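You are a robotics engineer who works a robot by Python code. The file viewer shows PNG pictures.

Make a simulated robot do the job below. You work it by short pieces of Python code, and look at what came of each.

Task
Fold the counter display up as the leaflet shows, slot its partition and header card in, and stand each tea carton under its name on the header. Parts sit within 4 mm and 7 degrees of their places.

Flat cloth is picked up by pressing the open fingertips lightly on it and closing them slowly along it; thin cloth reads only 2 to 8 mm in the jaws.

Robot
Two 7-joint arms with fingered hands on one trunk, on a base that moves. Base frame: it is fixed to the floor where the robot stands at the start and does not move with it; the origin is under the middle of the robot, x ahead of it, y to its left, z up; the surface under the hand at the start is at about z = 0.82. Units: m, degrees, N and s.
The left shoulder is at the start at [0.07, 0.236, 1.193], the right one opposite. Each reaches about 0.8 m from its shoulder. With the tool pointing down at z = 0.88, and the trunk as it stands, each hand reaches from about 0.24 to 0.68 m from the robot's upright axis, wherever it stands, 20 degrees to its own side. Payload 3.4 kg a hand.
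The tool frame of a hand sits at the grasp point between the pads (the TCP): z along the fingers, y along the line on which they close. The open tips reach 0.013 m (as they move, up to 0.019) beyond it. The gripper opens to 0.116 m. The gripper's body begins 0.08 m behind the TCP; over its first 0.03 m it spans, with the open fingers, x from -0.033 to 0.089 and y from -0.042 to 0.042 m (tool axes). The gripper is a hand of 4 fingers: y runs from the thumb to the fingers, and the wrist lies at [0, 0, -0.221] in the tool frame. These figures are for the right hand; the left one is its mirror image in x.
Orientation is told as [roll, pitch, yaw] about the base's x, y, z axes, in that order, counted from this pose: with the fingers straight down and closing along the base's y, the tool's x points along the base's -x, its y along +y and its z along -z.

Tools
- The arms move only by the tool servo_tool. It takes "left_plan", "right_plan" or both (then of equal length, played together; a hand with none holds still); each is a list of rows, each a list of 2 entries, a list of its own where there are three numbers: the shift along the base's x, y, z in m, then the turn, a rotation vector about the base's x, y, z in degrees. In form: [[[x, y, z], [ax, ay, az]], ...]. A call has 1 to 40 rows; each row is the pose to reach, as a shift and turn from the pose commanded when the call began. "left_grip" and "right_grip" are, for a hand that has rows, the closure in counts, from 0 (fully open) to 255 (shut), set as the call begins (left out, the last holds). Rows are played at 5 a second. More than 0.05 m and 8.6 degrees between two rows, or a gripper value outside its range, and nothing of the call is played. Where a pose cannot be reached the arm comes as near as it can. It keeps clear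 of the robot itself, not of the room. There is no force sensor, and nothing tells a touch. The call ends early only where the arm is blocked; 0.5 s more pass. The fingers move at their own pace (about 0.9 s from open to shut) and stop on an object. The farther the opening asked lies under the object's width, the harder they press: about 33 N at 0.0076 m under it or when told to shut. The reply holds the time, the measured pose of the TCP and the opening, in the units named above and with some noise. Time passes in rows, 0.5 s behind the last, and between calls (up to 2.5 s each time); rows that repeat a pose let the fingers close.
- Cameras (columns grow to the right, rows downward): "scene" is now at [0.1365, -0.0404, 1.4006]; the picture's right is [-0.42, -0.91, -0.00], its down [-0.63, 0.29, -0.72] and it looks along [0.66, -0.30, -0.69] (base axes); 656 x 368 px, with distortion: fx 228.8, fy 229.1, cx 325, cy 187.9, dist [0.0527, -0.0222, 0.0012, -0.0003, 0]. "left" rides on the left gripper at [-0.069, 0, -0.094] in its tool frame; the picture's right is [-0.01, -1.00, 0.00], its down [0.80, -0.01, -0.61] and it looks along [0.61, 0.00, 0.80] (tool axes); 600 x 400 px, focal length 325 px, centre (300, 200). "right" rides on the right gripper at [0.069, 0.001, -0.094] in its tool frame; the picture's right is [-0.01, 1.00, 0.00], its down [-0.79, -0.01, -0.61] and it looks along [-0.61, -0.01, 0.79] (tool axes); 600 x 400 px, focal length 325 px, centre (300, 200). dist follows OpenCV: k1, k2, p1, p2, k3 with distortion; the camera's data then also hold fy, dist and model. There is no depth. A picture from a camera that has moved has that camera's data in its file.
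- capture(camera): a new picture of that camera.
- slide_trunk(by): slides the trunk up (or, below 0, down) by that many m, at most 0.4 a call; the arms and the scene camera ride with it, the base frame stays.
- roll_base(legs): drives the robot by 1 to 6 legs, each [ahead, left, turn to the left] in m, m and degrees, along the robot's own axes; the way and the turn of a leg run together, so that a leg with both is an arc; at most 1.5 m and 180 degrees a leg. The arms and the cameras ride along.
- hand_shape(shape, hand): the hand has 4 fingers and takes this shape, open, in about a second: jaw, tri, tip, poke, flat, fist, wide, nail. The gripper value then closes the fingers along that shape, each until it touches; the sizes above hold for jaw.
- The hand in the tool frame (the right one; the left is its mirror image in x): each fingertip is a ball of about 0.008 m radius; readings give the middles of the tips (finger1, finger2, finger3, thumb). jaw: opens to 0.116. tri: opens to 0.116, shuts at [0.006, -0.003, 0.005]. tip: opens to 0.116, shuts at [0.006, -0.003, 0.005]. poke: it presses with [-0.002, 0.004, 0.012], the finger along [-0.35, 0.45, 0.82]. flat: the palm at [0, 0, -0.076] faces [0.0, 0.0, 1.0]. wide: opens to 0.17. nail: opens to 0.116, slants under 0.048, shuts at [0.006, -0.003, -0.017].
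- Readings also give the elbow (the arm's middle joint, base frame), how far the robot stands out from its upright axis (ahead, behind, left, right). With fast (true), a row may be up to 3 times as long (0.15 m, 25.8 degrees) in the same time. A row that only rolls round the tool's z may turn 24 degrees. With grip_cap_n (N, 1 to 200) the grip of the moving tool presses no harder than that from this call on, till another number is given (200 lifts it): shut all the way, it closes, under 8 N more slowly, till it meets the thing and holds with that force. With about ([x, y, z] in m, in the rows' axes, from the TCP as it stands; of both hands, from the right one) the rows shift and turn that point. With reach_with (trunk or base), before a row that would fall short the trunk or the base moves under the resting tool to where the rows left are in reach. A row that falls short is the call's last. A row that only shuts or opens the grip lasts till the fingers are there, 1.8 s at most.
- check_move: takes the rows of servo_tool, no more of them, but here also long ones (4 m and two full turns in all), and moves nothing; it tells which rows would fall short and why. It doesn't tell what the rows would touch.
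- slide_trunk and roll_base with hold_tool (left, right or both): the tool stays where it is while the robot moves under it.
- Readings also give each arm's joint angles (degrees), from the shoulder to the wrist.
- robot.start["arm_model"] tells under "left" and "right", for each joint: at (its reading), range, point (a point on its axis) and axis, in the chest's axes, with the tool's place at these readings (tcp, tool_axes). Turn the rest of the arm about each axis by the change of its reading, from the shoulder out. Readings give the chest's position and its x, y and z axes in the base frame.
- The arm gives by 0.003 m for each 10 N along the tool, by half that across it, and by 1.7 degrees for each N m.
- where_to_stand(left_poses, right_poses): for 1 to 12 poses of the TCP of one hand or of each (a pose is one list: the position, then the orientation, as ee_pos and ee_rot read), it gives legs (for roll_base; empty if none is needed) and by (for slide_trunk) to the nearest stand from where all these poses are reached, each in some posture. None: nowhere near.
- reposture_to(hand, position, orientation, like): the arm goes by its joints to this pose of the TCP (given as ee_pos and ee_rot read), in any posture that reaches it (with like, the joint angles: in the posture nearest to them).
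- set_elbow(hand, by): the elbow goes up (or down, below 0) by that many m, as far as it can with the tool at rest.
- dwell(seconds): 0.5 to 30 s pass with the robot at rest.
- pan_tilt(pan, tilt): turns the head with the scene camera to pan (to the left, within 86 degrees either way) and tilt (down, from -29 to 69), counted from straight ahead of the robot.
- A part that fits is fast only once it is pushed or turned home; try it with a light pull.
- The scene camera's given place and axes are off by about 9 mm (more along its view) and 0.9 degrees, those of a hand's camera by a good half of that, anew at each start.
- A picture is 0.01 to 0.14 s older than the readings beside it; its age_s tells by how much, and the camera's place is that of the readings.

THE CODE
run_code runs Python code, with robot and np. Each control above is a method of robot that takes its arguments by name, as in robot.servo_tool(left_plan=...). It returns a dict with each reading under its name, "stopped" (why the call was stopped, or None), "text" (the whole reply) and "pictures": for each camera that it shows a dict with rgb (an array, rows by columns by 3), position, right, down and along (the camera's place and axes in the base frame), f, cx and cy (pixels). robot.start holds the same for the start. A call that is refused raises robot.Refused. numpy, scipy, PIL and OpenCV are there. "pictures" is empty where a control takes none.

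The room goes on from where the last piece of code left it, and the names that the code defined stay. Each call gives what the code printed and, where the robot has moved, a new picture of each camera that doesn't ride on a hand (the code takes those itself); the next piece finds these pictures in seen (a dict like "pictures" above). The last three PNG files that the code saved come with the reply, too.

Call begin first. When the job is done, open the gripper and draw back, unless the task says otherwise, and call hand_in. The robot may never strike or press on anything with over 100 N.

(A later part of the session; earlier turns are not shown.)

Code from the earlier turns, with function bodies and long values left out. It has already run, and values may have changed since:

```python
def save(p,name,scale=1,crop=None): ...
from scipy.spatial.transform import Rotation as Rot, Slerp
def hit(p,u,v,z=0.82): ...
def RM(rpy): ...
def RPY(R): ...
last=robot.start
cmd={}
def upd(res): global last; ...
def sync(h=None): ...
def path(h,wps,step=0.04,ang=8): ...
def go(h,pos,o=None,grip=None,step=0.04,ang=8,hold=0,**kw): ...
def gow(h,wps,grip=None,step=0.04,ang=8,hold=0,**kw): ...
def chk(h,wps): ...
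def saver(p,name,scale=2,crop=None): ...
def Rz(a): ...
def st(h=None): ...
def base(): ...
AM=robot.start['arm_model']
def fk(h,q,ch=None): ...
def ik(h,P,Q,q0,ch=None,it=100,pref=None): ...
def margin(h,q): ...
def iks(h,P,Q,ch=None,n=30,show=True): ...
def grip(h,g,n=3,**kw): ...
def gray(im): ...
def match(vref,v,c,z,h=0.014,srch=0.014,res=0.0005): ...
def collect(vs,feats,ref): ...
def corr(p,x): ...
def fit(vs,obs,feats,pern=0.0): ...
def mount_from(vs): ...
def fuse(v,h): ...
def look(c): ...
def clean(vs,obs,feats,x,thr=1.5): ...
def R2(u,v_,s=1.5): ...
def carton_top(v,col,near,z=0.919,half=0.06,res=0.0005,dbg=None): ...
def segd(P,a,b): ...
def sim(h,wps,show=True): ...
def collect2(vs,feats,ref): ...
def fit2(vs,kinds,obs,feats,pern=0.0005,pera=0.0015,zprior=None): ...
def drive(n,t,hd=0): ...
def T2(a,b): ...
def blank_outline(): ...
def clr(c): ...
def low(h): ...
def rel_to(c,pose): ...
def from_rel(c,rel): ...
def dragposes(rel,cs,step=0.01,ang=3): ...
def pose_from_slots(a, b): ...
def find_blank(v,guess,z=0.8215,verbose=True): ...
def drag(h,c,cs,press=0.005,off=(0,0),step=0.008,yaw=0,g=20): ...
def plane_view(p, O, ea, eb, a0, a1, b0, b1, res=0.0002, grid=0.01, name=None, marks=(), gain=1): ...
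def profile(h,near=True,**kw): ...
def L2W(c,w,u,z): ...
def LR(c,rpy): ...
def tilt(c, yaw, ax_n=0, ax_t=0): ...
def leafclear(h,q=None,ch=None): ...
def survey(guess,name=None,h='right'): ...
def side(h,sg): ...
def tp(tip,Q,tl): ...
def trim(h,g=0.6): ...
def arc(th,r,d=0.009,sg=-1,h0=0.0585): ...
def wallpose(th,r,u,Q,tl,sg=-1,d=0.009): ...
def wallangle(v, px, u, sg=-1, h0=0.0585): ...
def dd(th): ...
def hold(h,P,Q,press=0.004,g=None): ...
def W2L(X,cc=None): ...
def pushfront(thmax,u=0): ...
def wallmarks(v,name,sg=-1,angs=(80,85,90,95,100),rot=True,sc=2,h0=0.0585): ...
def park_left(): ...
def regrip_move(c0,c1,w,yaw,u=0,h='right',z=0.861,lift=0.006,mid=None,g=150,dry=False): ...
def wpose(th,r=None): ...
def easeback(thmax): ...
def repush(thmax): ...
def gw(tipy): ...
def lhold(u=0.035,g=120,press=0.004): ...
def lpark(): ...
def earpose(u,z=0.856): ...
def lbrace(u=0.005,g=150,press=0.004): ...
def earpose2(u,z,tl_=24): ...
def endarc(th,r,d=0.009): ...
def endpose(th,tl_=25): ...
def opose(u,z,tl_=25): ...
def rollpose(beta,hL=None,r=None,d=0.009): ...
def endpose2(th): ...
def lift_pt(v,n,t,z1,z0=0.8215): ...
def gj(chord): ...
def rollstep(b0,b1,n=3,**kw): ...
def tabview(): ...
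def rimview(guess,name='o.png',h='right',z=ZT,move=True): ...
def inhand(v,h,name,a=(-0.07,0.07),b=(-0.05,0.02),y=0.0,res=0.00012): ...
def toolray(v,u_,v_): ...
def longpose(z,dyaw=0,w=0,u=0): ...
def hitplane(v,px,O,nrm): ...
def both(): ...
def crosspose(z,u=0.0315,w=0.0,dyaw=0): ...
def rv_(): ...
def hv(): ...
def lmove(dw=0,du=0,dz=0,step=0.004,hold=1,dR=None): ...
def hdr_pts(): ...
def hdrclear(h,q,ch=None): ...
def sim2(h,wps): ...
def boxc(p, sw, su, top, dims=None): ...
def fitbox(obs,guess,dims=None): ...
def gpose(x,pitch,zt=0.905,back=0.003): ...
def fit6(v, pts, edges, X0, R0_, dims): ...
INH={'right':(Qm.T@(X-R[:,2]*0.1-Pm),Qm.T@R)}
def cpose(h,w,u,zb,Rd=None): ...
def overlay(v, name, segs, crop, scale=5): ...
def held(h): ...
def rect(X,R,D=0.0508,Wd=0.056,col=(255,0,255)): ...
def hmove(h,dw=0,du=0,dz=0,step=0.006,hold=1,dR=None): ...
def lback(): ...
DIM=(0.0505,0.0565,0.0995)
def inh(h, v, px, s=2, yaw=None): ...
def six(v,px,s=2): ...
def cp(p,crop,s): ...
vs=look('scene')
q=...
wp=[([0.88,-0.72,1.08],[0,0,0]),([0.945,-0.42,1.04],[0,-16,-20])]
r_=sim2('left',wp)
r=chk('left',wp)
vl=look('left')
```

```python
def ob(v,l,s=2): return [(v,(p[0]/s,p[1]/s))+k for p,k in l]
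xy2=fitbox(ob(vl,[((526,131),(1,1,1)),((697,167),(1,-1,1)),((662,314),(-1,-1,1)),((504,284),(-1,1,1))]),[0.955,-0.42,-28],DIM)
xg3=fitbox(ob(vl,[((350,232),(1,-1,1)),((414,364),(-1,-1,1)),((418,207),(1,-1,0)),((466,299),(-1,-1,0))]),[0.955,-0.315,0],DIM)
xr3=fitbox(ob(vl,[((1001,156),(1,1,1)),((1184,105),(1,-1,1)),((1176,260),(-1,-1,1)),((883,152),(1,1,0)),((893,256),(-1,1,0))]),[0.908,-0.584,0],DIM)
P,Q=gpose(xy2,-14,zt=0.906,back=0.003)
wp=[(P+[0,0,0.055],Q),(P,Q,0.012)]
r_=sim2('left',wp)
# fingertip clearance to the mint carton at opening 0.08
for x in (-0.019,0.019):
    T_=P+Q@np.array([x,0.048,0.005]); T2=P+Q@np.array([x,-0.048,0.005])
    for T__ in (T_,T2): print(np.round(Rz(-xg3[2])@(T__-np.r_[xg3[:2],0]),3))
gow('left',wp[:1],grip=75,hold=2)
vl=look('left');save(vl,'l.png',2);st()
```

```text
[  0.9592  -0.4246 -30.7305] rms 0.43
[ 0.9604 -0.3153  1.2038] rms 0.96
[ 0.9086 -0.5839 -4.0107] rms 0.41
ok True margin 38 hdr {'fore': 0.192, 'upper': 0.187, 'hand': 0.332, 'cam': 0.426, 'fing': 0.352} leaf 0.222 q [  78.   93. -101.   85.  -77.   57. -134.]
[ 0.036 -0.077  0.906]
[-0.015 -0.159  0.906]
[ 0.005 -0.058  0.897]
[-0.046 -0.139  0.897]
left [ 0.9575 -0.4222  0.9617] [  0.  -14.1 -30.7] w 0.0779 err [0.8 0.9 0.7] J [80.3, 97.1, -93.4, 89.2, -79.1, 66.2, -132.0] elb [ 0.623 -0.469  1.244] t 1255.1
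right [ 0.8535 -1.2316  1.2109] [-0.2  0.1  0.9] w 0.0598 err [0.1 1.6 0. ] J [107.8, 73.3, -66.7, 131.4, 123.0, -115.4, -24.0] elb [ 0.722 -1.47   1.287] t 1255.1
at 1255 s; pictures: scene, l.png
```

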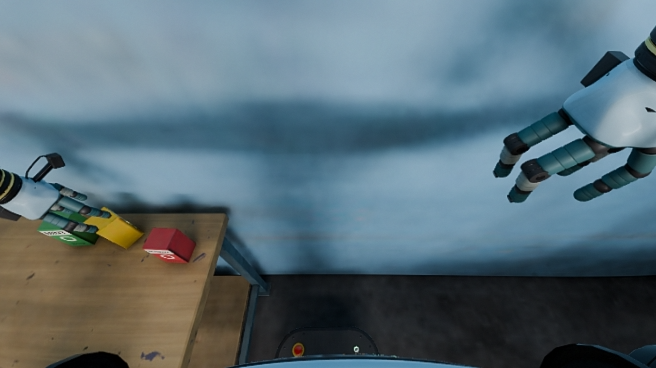

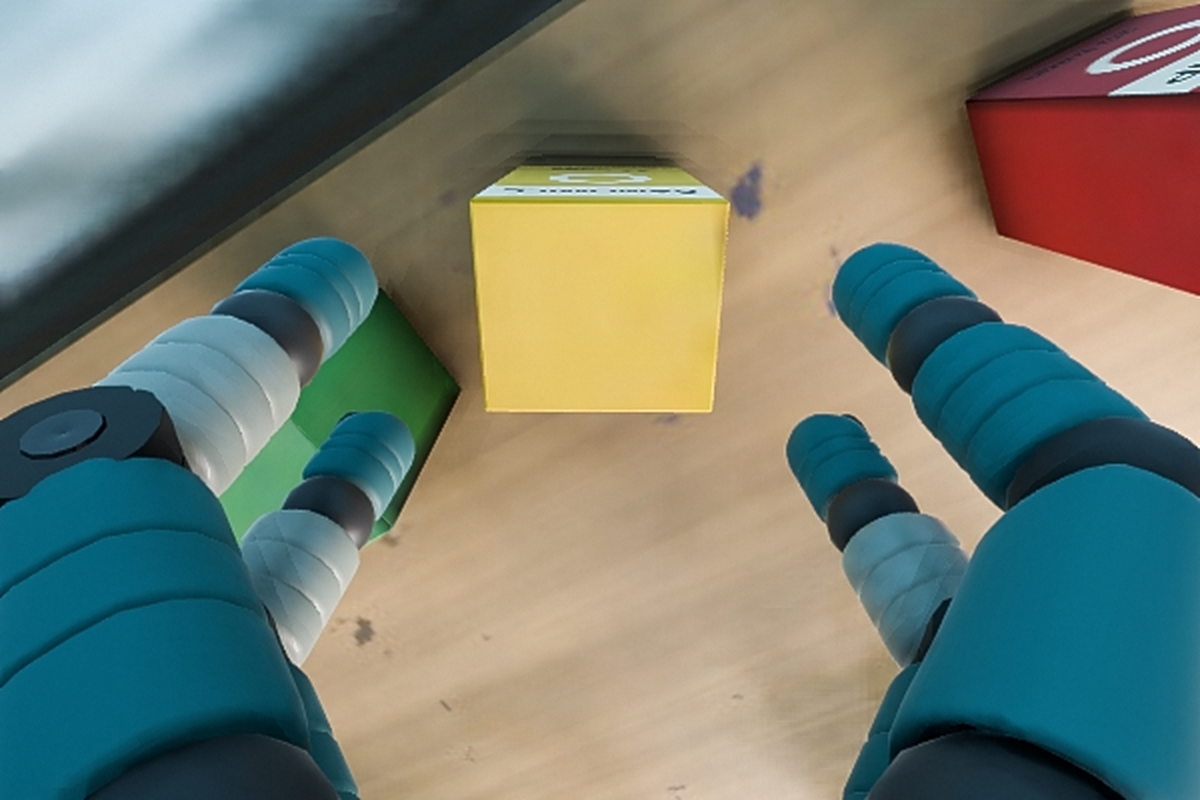

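```python
xy2=fitbox(ob(vl,[((471,202),(1,1,1)),((729,203),(1,-1,1)),((713,411),(-1,-1,1)),((486,410),(-1,1,1))]),xy2,DIM)
P,Q=gpose(xy2,-14,zt=0.906,back=0.003)
go('left',P,Q,step=0.012,hold=2)
vl=look('left');save(vl,'l0.png',1.5)
grip('left',255,n=6,grip_cap_n=8); print(last['left_grip_width'])
go('left',cmd['left'][0]+[0,0,0.035],step=0.01,hold=2)
vl=look('left');save(vl,'l.png',2);st()
```

```text
[  0.9595  -0.4238 -30.7616] rms 0.58
0.0516
left [ 0.9578 -0.4226  0.9429] [  0.  -14.1 -30.7] w 0.0516 err [ 0.9 -0.4  1.9] J [77.0, 96.0, -93.7, 88.1, -78.2, 62.7, -132.8] elb [ 0.624 -0.465  1.242] t 1260.7
right [ 0.8532 -1.2317  1.211 ] [-0.2  0.1  0.9] w 0.0598 err [-0.2  1.5  0.1] J [107.8, 73.3, -66.6, 131.4, 123.0, -115.4, -24.0] elb [ 0.722 -1.47   1.287] t 1260.7
at 1261 s; pictures: scene, l0.png, l.png
```

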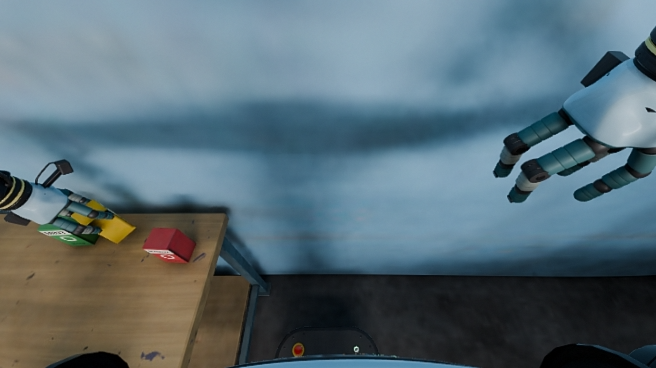

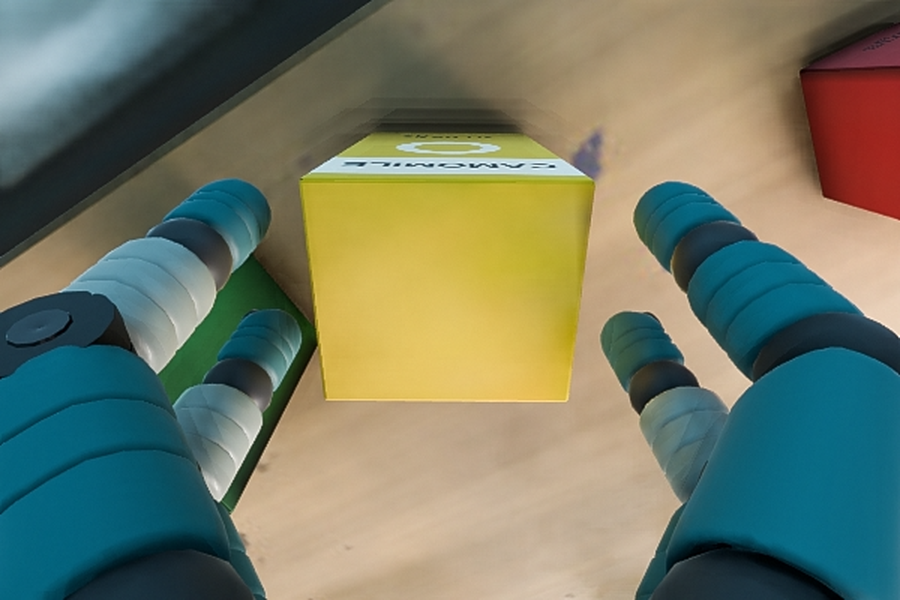

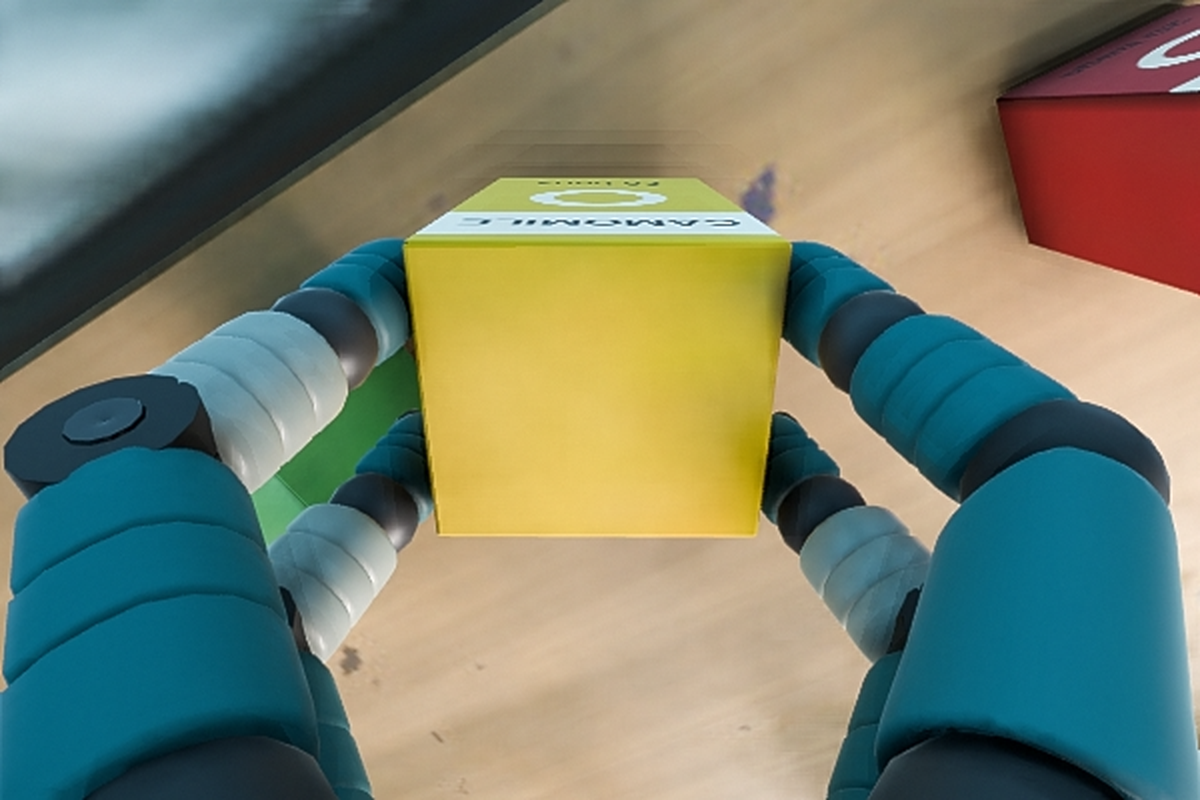

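```python
def inhL(v,px,s=2):
    # px: top RL,RR,FR,FL, bottom RL,RR (unrotated left picture)
    keys=[(1,1,0),(1,-1,0),(-1,-1,0),(-1,1,0),(1,1,DIM[2]),(1,-1,DIM[2])]
    pts=[((p[0]/s,p[1]/s),k) for p,k in zip(px,keys)]
    Pm,Qm=v['tcp']; Rc=Rz(RPY(Qm)[2])
    X,R,e=fit6(v,pts,[],Pm+[0,0,0.015],Rc,DIM)
    print('top',np.round(Rc.T@(X-Pm),4),'bot',np.round(Rc.T@(X-R[:,2]*DIM[2]-Pm),4),'rot',np.round(Rot.from_matrix(Rc.T@R).as_rotvec(degrees=True),1),round(e,2))
    INH['left']=(Qm.T@(X-R[:,2]*DIM[2]-Pm),Qm.T@R)
inhL(vl,[(403,243),(792,242),(757,536),(438,534),(501,178),(696,178)])
wp=[([0.94,-0.44,1.05],None),([0.93,-0.74,1.07],[0,-14,0])]
r_=sim2('left',wp); r=chk('left',wp)
assert r_[0] and r_[1]>0.03 and 'every row' in r['text']
gow('left',wp,step=0.025)
drive(-0.03,-0.98)
drive(-0.03,-0.72)
upd(robot.slide_trunk(by=-0.04)); sync(); st()
```

```text
top [ 0.0028 -0.0001  0.0115] bot [ 0.0031 -0.     -0.088 ] rot [ 0.1 -0.2  0.1] 0.63
ok True margin 4 hdr {'fore': 0.195, 'upper': 0.19, 'hand': 0.342, 'cam': 0.428, 'fing': 0.342} leaf 0.223 q [ 86.  76. -76. 140. -96.  91. -27.]
every row is in reach
left fingertips at the last pose, as now bent (base frame): [[0.702, -0.951, 1.071], [0.667, -0.941, 1.062], [0.646, -1.007, 1.062], [0.682, -1.018, 1.071]]
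base (array([-0.0333, -0.978 ]), 0.0, 1.2506)
base (array([-0.0316, -0.7201]), -0.1999999999999993, 1.2491)
left [ 0.3441 -0.4847  1.0356] [  0.1 -13.9  -0.6] w 0.0518 err [0. 0. 0.] J [86.3, 76.6, -77.0, 140.7, -95.8, 90.5, -26.6] elb [ 0.133 -0.225  1.211] t 1272.9
right [ 0.2649 -0.9756  1.1715] [-0.2  0.1  0.5] w 0.0598 err [0. 0. 0.] J [108.7, 74.0, -68.4, 132.1, 122.5, -114.4, -24.5] elb [ 0.131 -1.214  1.25 ] t 1272.9
at 1273 s; pictures: scene
```

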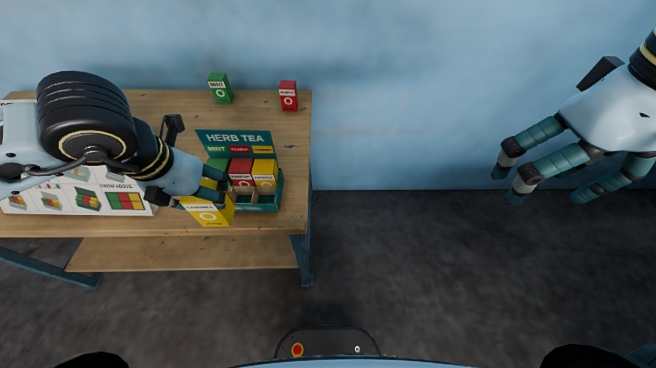

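```python
P,Q=cpose('left',-0.034,-0.0625,0.893)
wp=[(P+[-0.03,0,0.04],Q),(P,Q,0.015)]
r_=sim2('left',wp); assert r_[0]
gow('left',wp,hold=1)
wr=[([0.33,-0.82,1.06],[0,-10,25]),([0.36,-0.68,0.945],[0,-20,50])]
r_=sim2('right',wr); r=chk('right',wr)
if r_[0] and 'every row' in r['text']:
    gow('right',wr,grip=0,hold=2)
vr=look('right');saver(vr,'r.png',2);st()
vl=look('left');save(vl,'l.png',2)
X,R=held('left'); print('held',np.round(W2L(X),4))
overlay(vr,'o.png',rect(X,R)+rect(np.r_[X[:2],0.8735],R,col=(255,0,0)),(200,110,380,230),6)
```

```text
ok True margin 9 hdr {'fore': 0.183, 'upper': 0.315, 'hand': 0.079, 'cam': 0.069, 'fing': 0.061} leaf 0.207 q [  82.   51.  -84.  115. -107.   86.  -28.]
ok True margin 5 hdr {'fore': 0.255, 'upper': 0.484, 'hand': 0.182, 'cam': 0.272, 'fing': 0.157} leaf 0.393 q [ 83.  24. -95. 117.  67. -72. -44.]
every row is in reach
right fingertips at the last pose, as now bent (base frame): [[0.111, -0.733, 0.933], [0.141, -0.714, 0.946], [0.182, -0.777, 0.947], [0.153, -0.796, 0.933]]
left [ 0.4453 -0.5465  0.9783] [ -0.4 -13.8  -1.8] w 0.0518 err [-0.8  1.5 -2.7] J [81.0, 52.7, -83.3, 116.6, -107.2, 85.2, -27.9] elb [ 0.231 -0.285  1.185] t 1278.9
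right [ 0.3609 -0.6785  0.9458] [ -0.2 -20.   50.3] w 0.1156 err [0.9 1.5 0.8] J [83.1, 24.0, -94.6, 117.4, 66.3, -72.2, -43.7] elb [ 0.3   -1.042  1.18 ] t 1278.9
held [-0.0351 -0.0615  0.8903]
at 1279 s; pictures: scene, r.png, l.png, o.png
```

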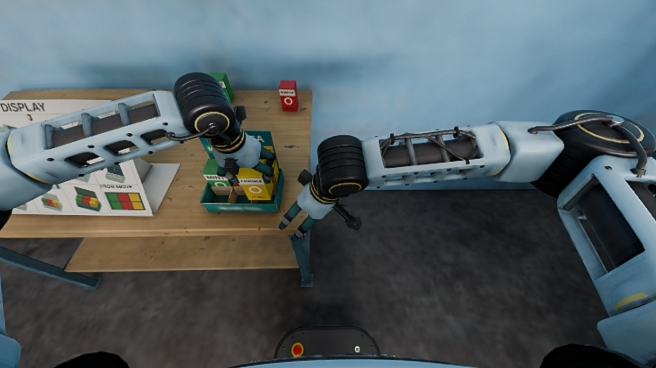

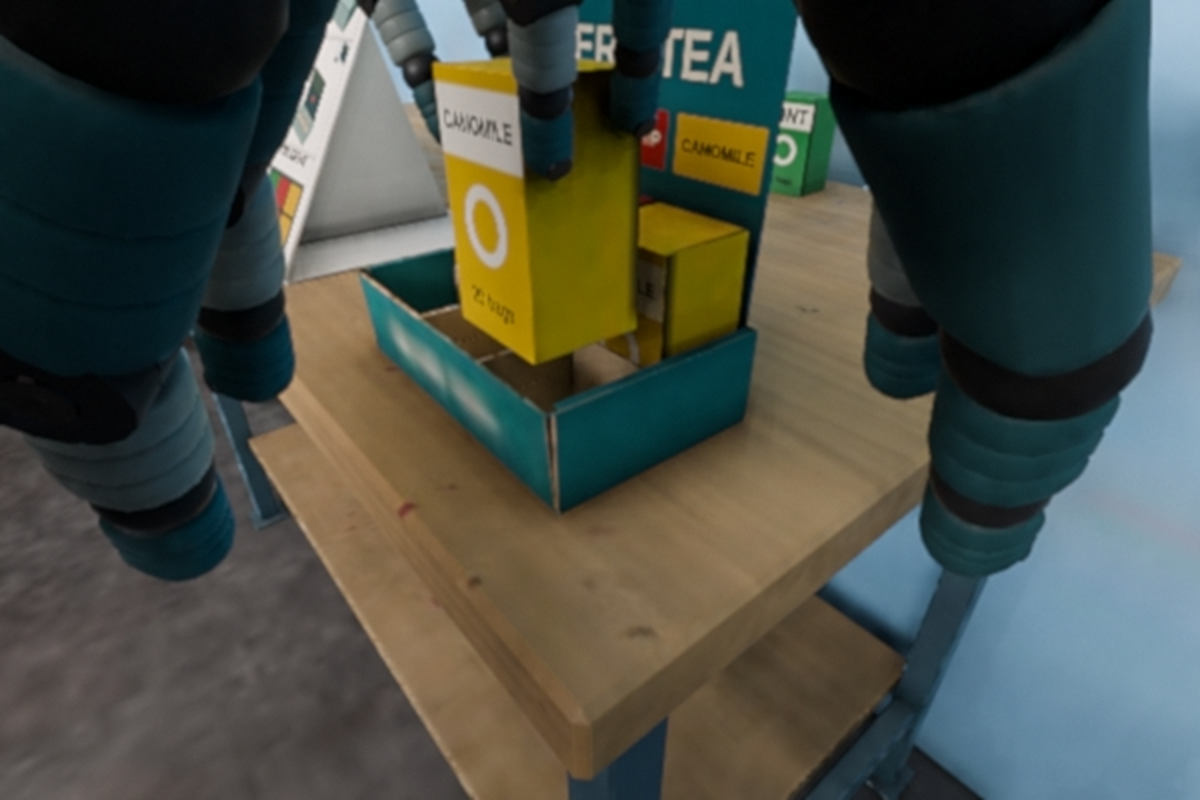

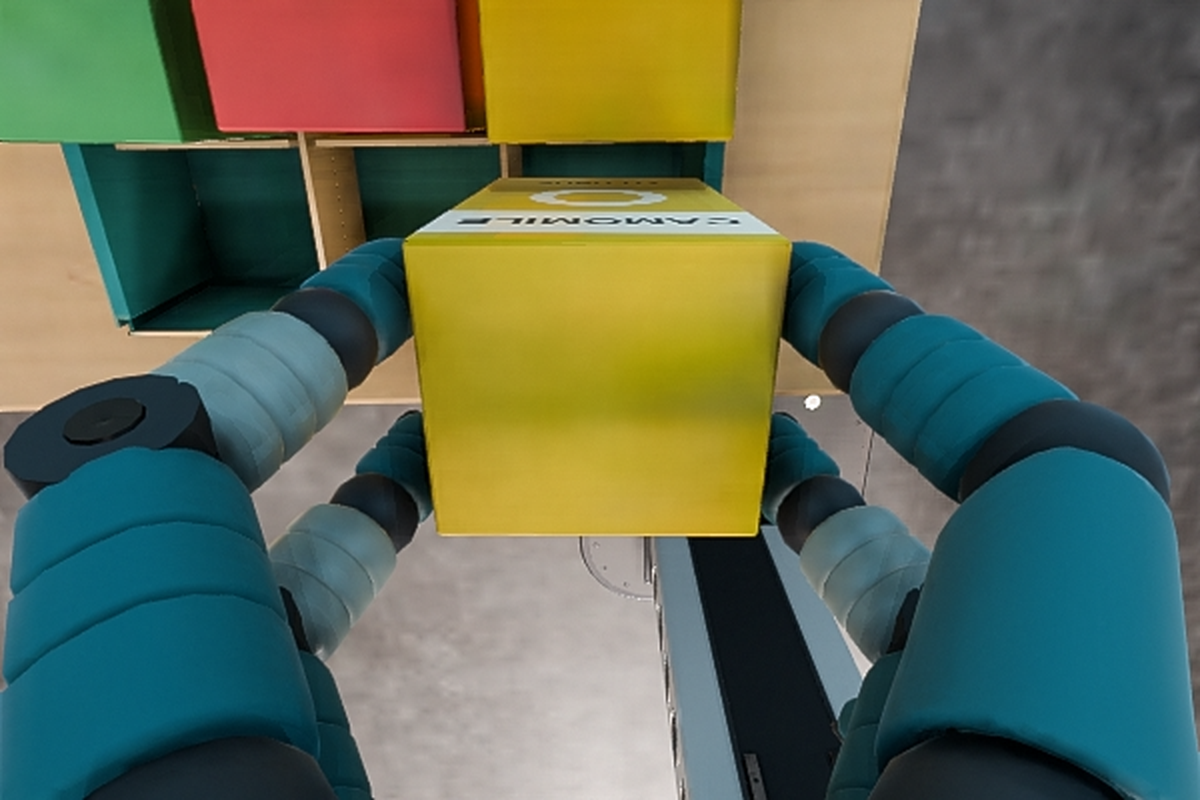

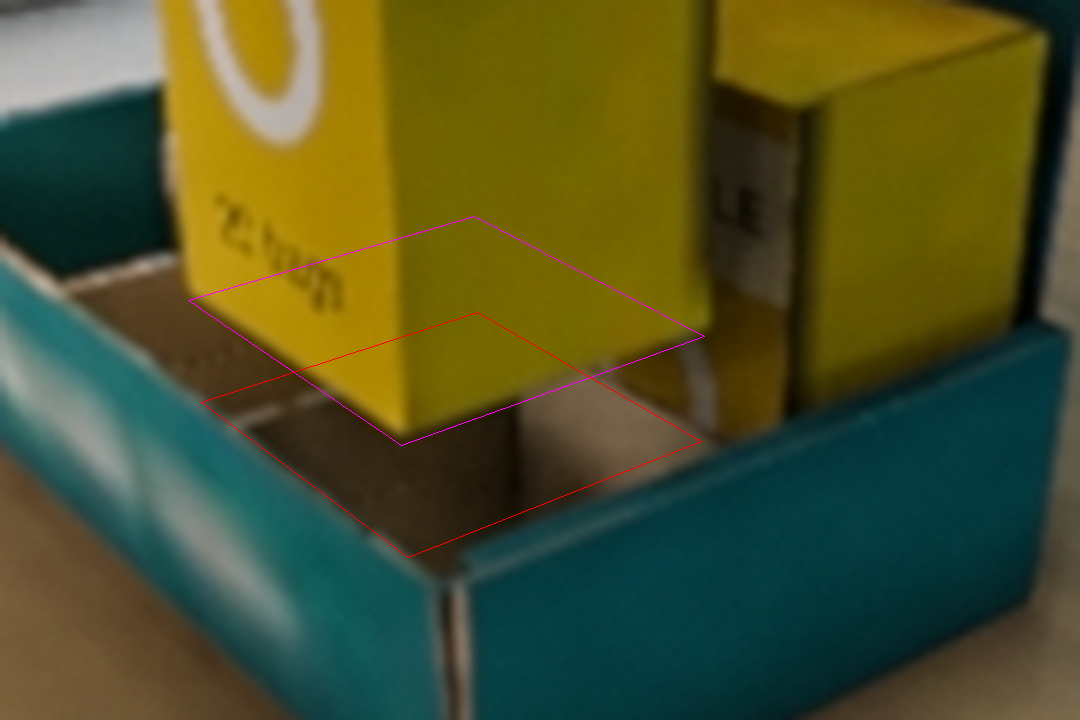

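```python
for nm,px,z in [('botRL',(501,178),X[2]),('botRR',(696,178),X[2]),('strip',(504,160),0.865),('endwall in',(706,160),0.8735),('rear y FL',(488,142),0.9215),('rear y FR',(733,141),0.9215),('long strip',(400,145),0.865),('long strip',(200,146),0.865),('strip L',(303,150),0.865),('front wall',(170,332),0.8735),('endwall L',(80,147),0.8735)]:
    print(nm,np.round(W2L(hit(vl,px[0]/2,px[1]/2,z)),4))
```

```text
botRL [-0.0087 -0.0327  0.8903]
botRR [-0.0084 -0.0882  0.8903]
strip [-0.0055 -0.0305  0.865 ]
endwall in [-0.0046 -0.0933  0.8735]
rear y FL [ 0.0021 -0.0345  0.9215]
rear y FR [ 0.0027 -0.0917  0.9215]
long strip [-0.0012  0.002   0.865 ]
long strip [-0.0019  0.0649  0.865 ]
strip L [-0.0029  0.0328  0.865 ]
front wall [-0.0604  0.0845  0.8735]
endwall L [-0.0019  0.0963  0.8735]
at 1279 s; pictures: none, as the robot has not moved
```

```python
e0=hmove('left',dw=0.0043,du=-0.0018,dz=-0.012); print(e0)
vl=look('left');save(vl,'l0.png',3,crop=(100,0,500,200))
for k in range(5):
    e=hmove('left',dz=-0.004); print(np.round(e,1))
    if e[2]>max(e0[2],0)+2.4: break
vr=look('right');saver(vr,'r.png',4,crop=(180,130,440,400))
vl=look('left');save(vl,'l.png',3,crop=(100,0,500,300))
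X,R=held('left'); print('held',np.round(W2L(X),4))
```

```text
[-1.3199  1.898  -1.9187]
[ 0.2  1.5 -2.5]
[-1.9  0.3 -1.9]
[-0.5  0.7 -1.8]
[-0.6  0.1 -2. ]
[-0.   2.4 -1.1]
held [-0.0302 -0.0622  0.8599]
at 1284 s; pictures: scene, l0.png, r.png, l.png
```

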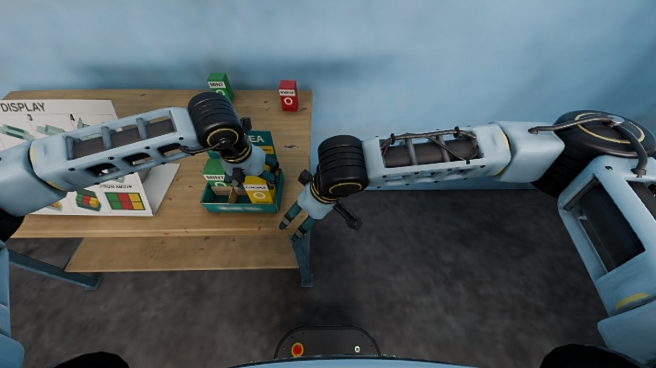

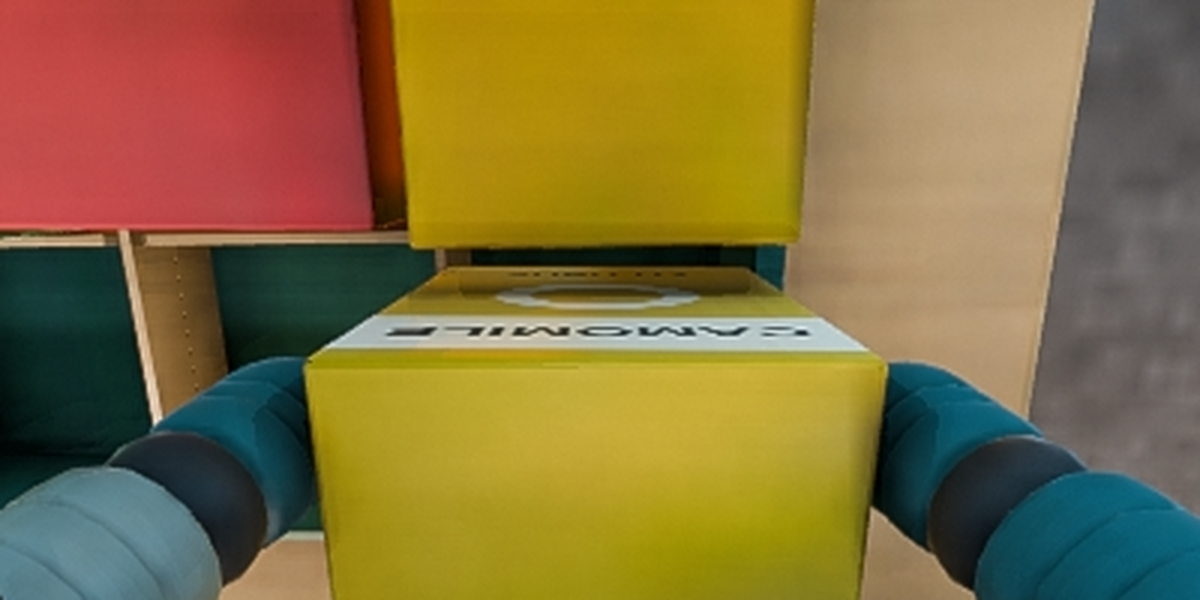

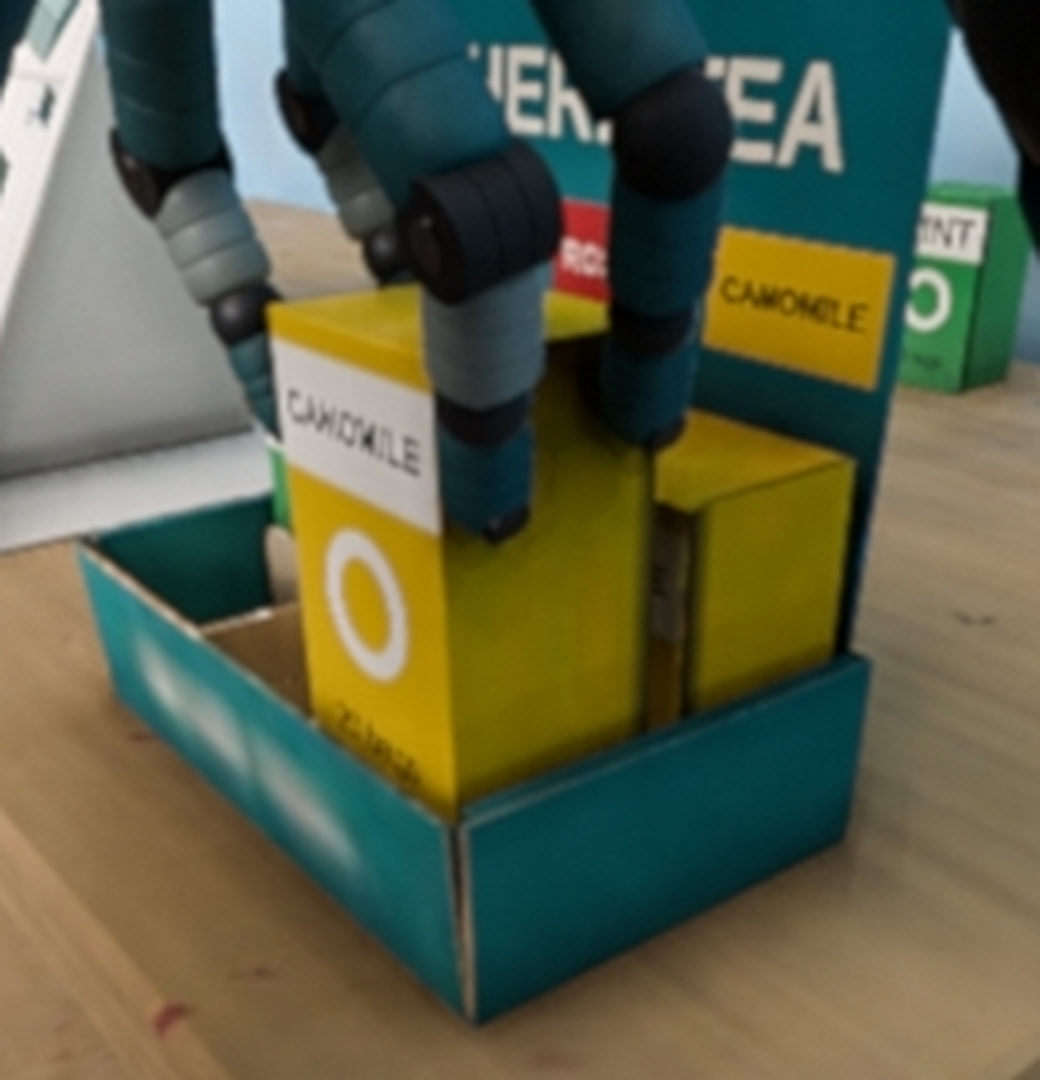

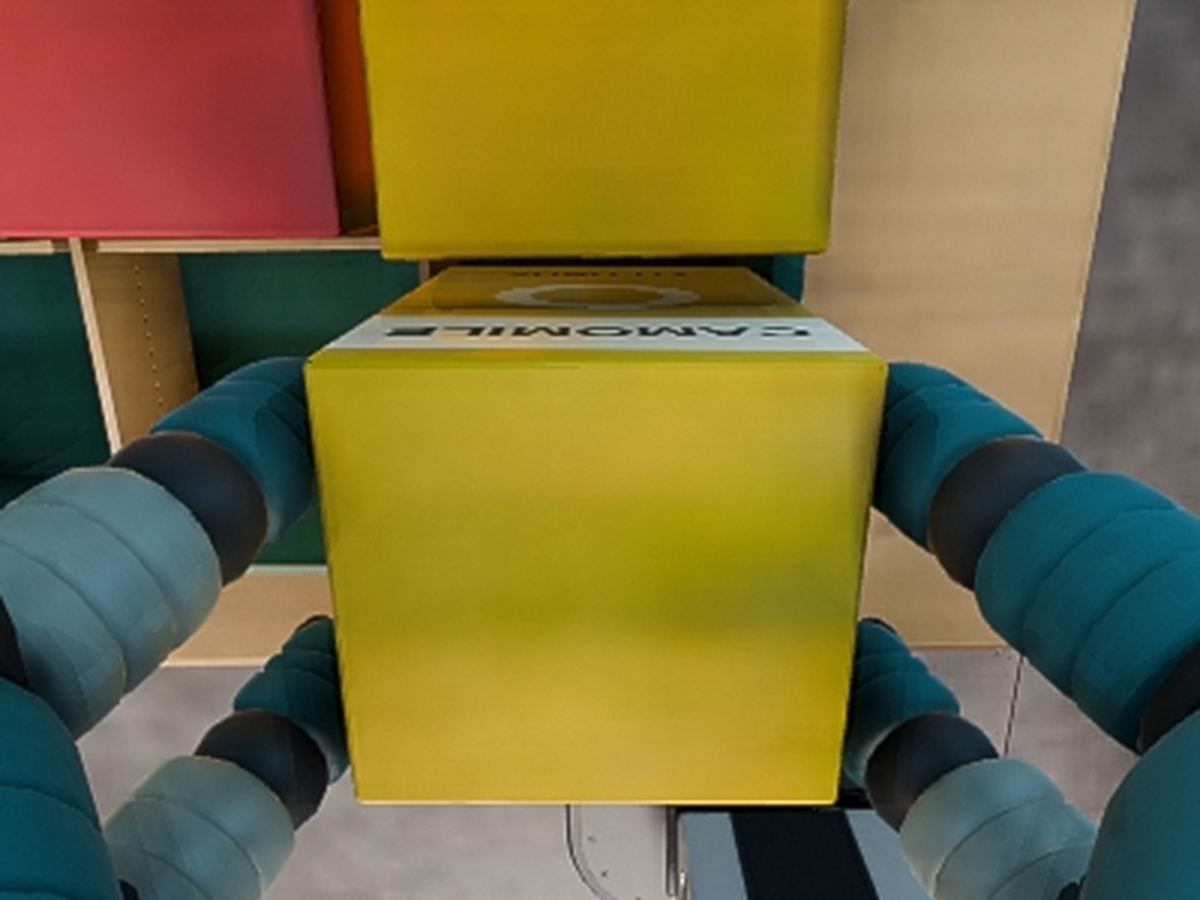

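```python
e=hmove('left',dw=0.0005,dz=-0.017); print(np.round(e,1)); assert e[2]<1.5
e=hmove('left',dz=-0.015); print(np.round(e,1),np.round(W2L(held('left')[0]),4))
for k in range(4):
    e=hmove('left',dz=-0.0025); print(np.round(e,1),np.round(W2L(held('left')[0]),4))
    if e[2]>0.3: break
vr=look('right');saver(vr,'r.png',4,crop=(180,130,440,400))
grip('left',90,n=4)
hmove('left',dw=-0.008,dz=0.06,step=0.012)
vl=look('left');save(vl,'l.png',2)
```

```text
[-0.8  0.4 -3.5]
[-1.5  1.1 -1.6] [-0.0311 -0.0636  0.8274]
[-2.2 -0.6 -2.4] [-0.0317 -0.0653  0.8241]
[-1.4 -0.1 -3.1] [-0.031  -0.0648  0.8209]
[-1.4 -0.2 -1.1] [-0.0308 -0.0648  0.8204]
[-1.3  1.2  2. ] [-0.0304 -0.0635  0.821 ]
at 1291 s; pictures: scene, r.png, l.png
```

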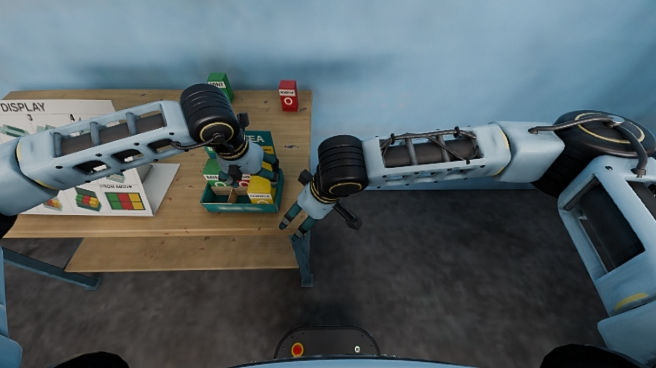

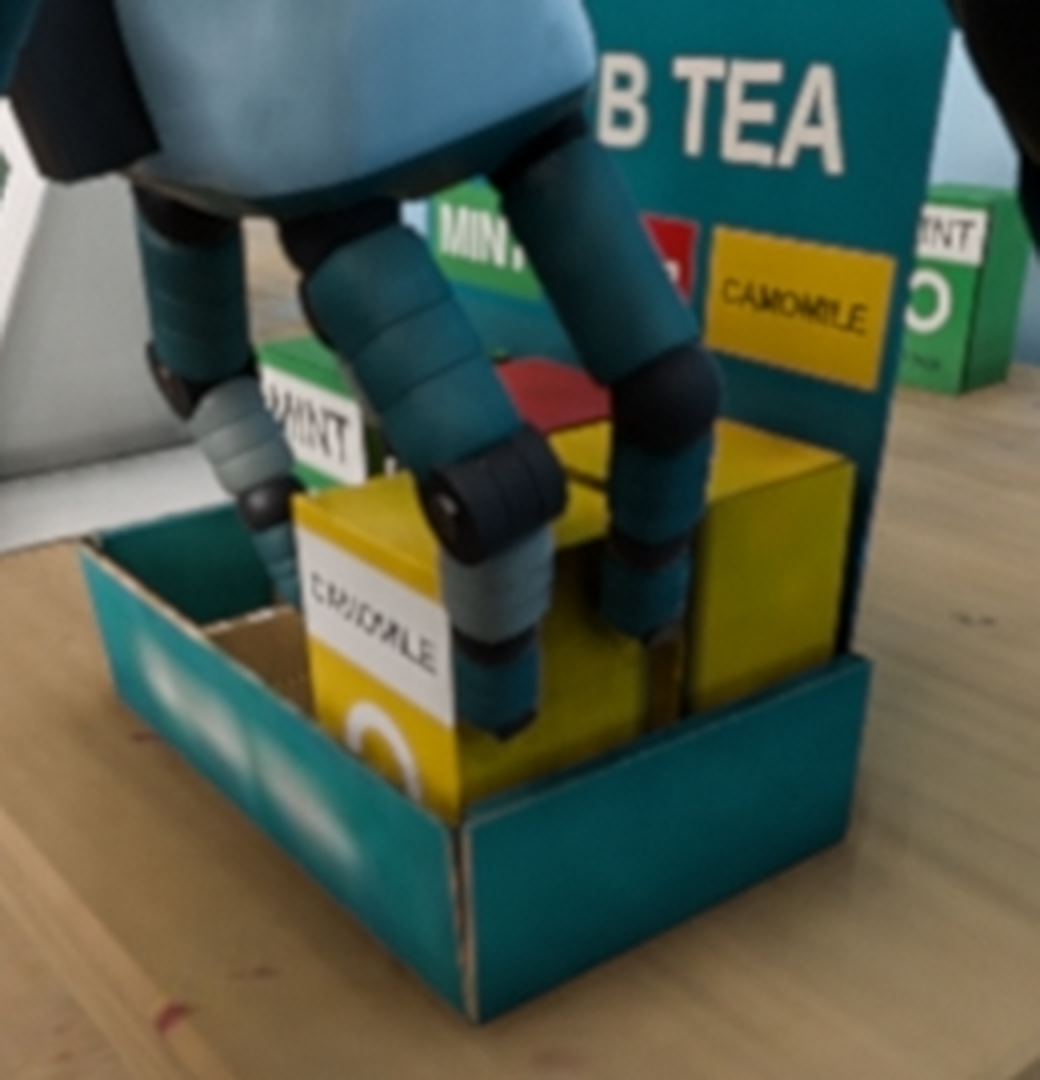

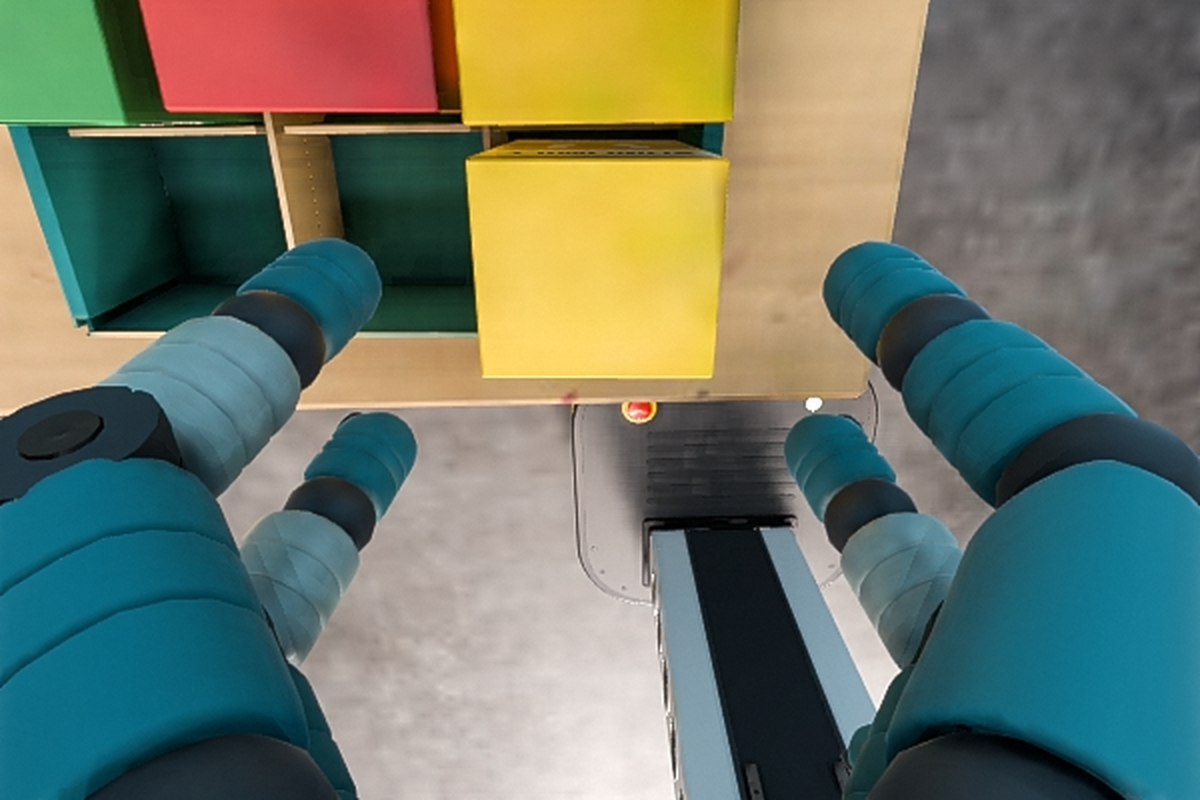

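```python
def to_side():
    b=base()[0]; d=np.array([b[0]+0.03,b[1]+0.72,0])
    gow('right',[(np.array([0.33,-0.82,1.06])+d,[0,-10,25]),(np.array([0.27,-0.975,1.16])+d,[0,0,0])])
    gow('left',[(np.array([0.42,-0.50,1.04])+d,None),(np.array([0.335,-0.485,1.04])+d,[0,-8,0])])
    upd(robot.slide_trunk(by=1.25-base()[2])); sync()
    drive(-0.03,-0.985); drive(0.555,-0.98)
to_side()
P,Q=gpose(xg3,-14,zt=0.906,back=0.003)
wp=[([0.94,-0.55,1.04],[0,-14,0]),(P+[0,0,0.11],Q),(P+[0,0,0.06],Q)]
r_=sim2('left',wp); r=chk('left',wp)
assert r_[0] and r_[1]>0.03 and 'every row' in r['text']
gow('left',wp,grip=60,step=0.03,hold=2)
vl=look('left');save(vl,'l.png',2);st()
```

```text
base (array([-0.0245, -0.9865]), -0.10000000000000142, 1.2493)
base (array([ 0.5559, -0.9782]), 0.1999999999999993, 1.2499)
ok True margin 7 hdr {'fore': 0.199, 'upper': 0.194, 'hand': 0.347, 'cam': 0.443, 'fing': 0.36} leaf 0.225 q [  76.   90.  -90.   66.  -78.   65. -116.]
every row is in reach
left fingertips at the last pose, as now bent (base frame): [[0.856, -0.543, 0.966], [0.821, -0.532, 0.956], [0.796, -0.62, 0.956], [0.831, -0.63, 0.966]]
left [ 0.9573 -0.3122  0.9656] [  0.  -13.7   1.2] w 0.09 err [-0.1  3.2 -0.4] J [69.9, 90.7, -83.1, 66.1, -78.2, 65.5, -116.2] elb [ 0.649 -0.471  1.24 ] t 1307.5
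right [ 0.8556 -1.2295  1.1981] [ 0.  -0.2  0.5] w 0.1156 err [1.2 1.4 0.1] J [107.3, 74.4, -69.1, 132.8, 120.6, -112.9, -24.5] elb [ 0.72  -1.473  1.286] t 1307.5
at 1307 s; pictures: scene, l.png
```

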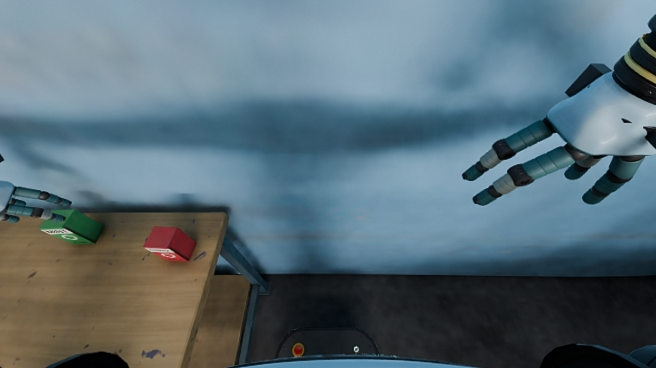

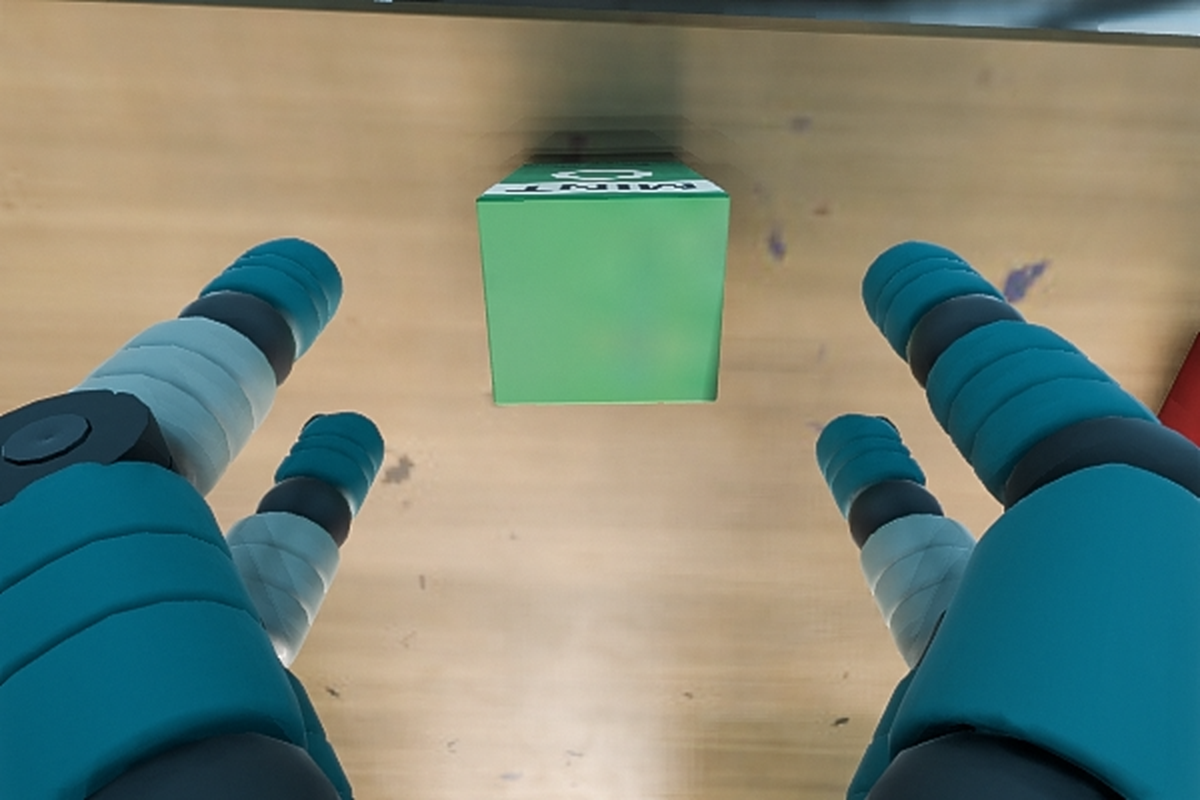

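```python
xg3=fitbox(ob(vl,[((476,200),(1,1,1)),((730,196),(1,-1,1)),((716,402),(-1,-1,1)),((495,404),(-1,1,1))]),xg3,DIM)
trim('left',0.8)
P,Q=gpose(xg3,-14,zt=0.905,back=0.003)
go('left',P,Q,step=0.012,hold=2)
grip('left',255,n=6,grip_cap_n=8); print(last['left_grip_width'])
go('left',cmd['left'][0]+[0,0,0.035],step=0.01,hold=2)
vl=look('left');save(vl,'l.png',2);st()
```

```text
[ 0.96   -0.3135  2.2159] rms 0.59
0.0527
left [ 0.957  -0.3139  0.9394] [ -0.1 -14.1   2.3] w 0.0527 err [ 0.  -0.3 -0.6] J [66.0, 89.7, -84.0, 65.6, -76.0, 60.8, -115.7] elb [ 0.65  -0.471  1.238] t 1313.5
right [ 0.8557 -1.2293  1.1981] [ 0.  -0.2  0.5] w 0.1156 err [1.3 1.5 0.1] J [107.3, 74.3, -69.1, 132.7, 120.6, -112.9, -24.5] elb [ 0.72  -1.473  1.286] t 1313.5
at 1313 s; pictures: scene, l.png
```

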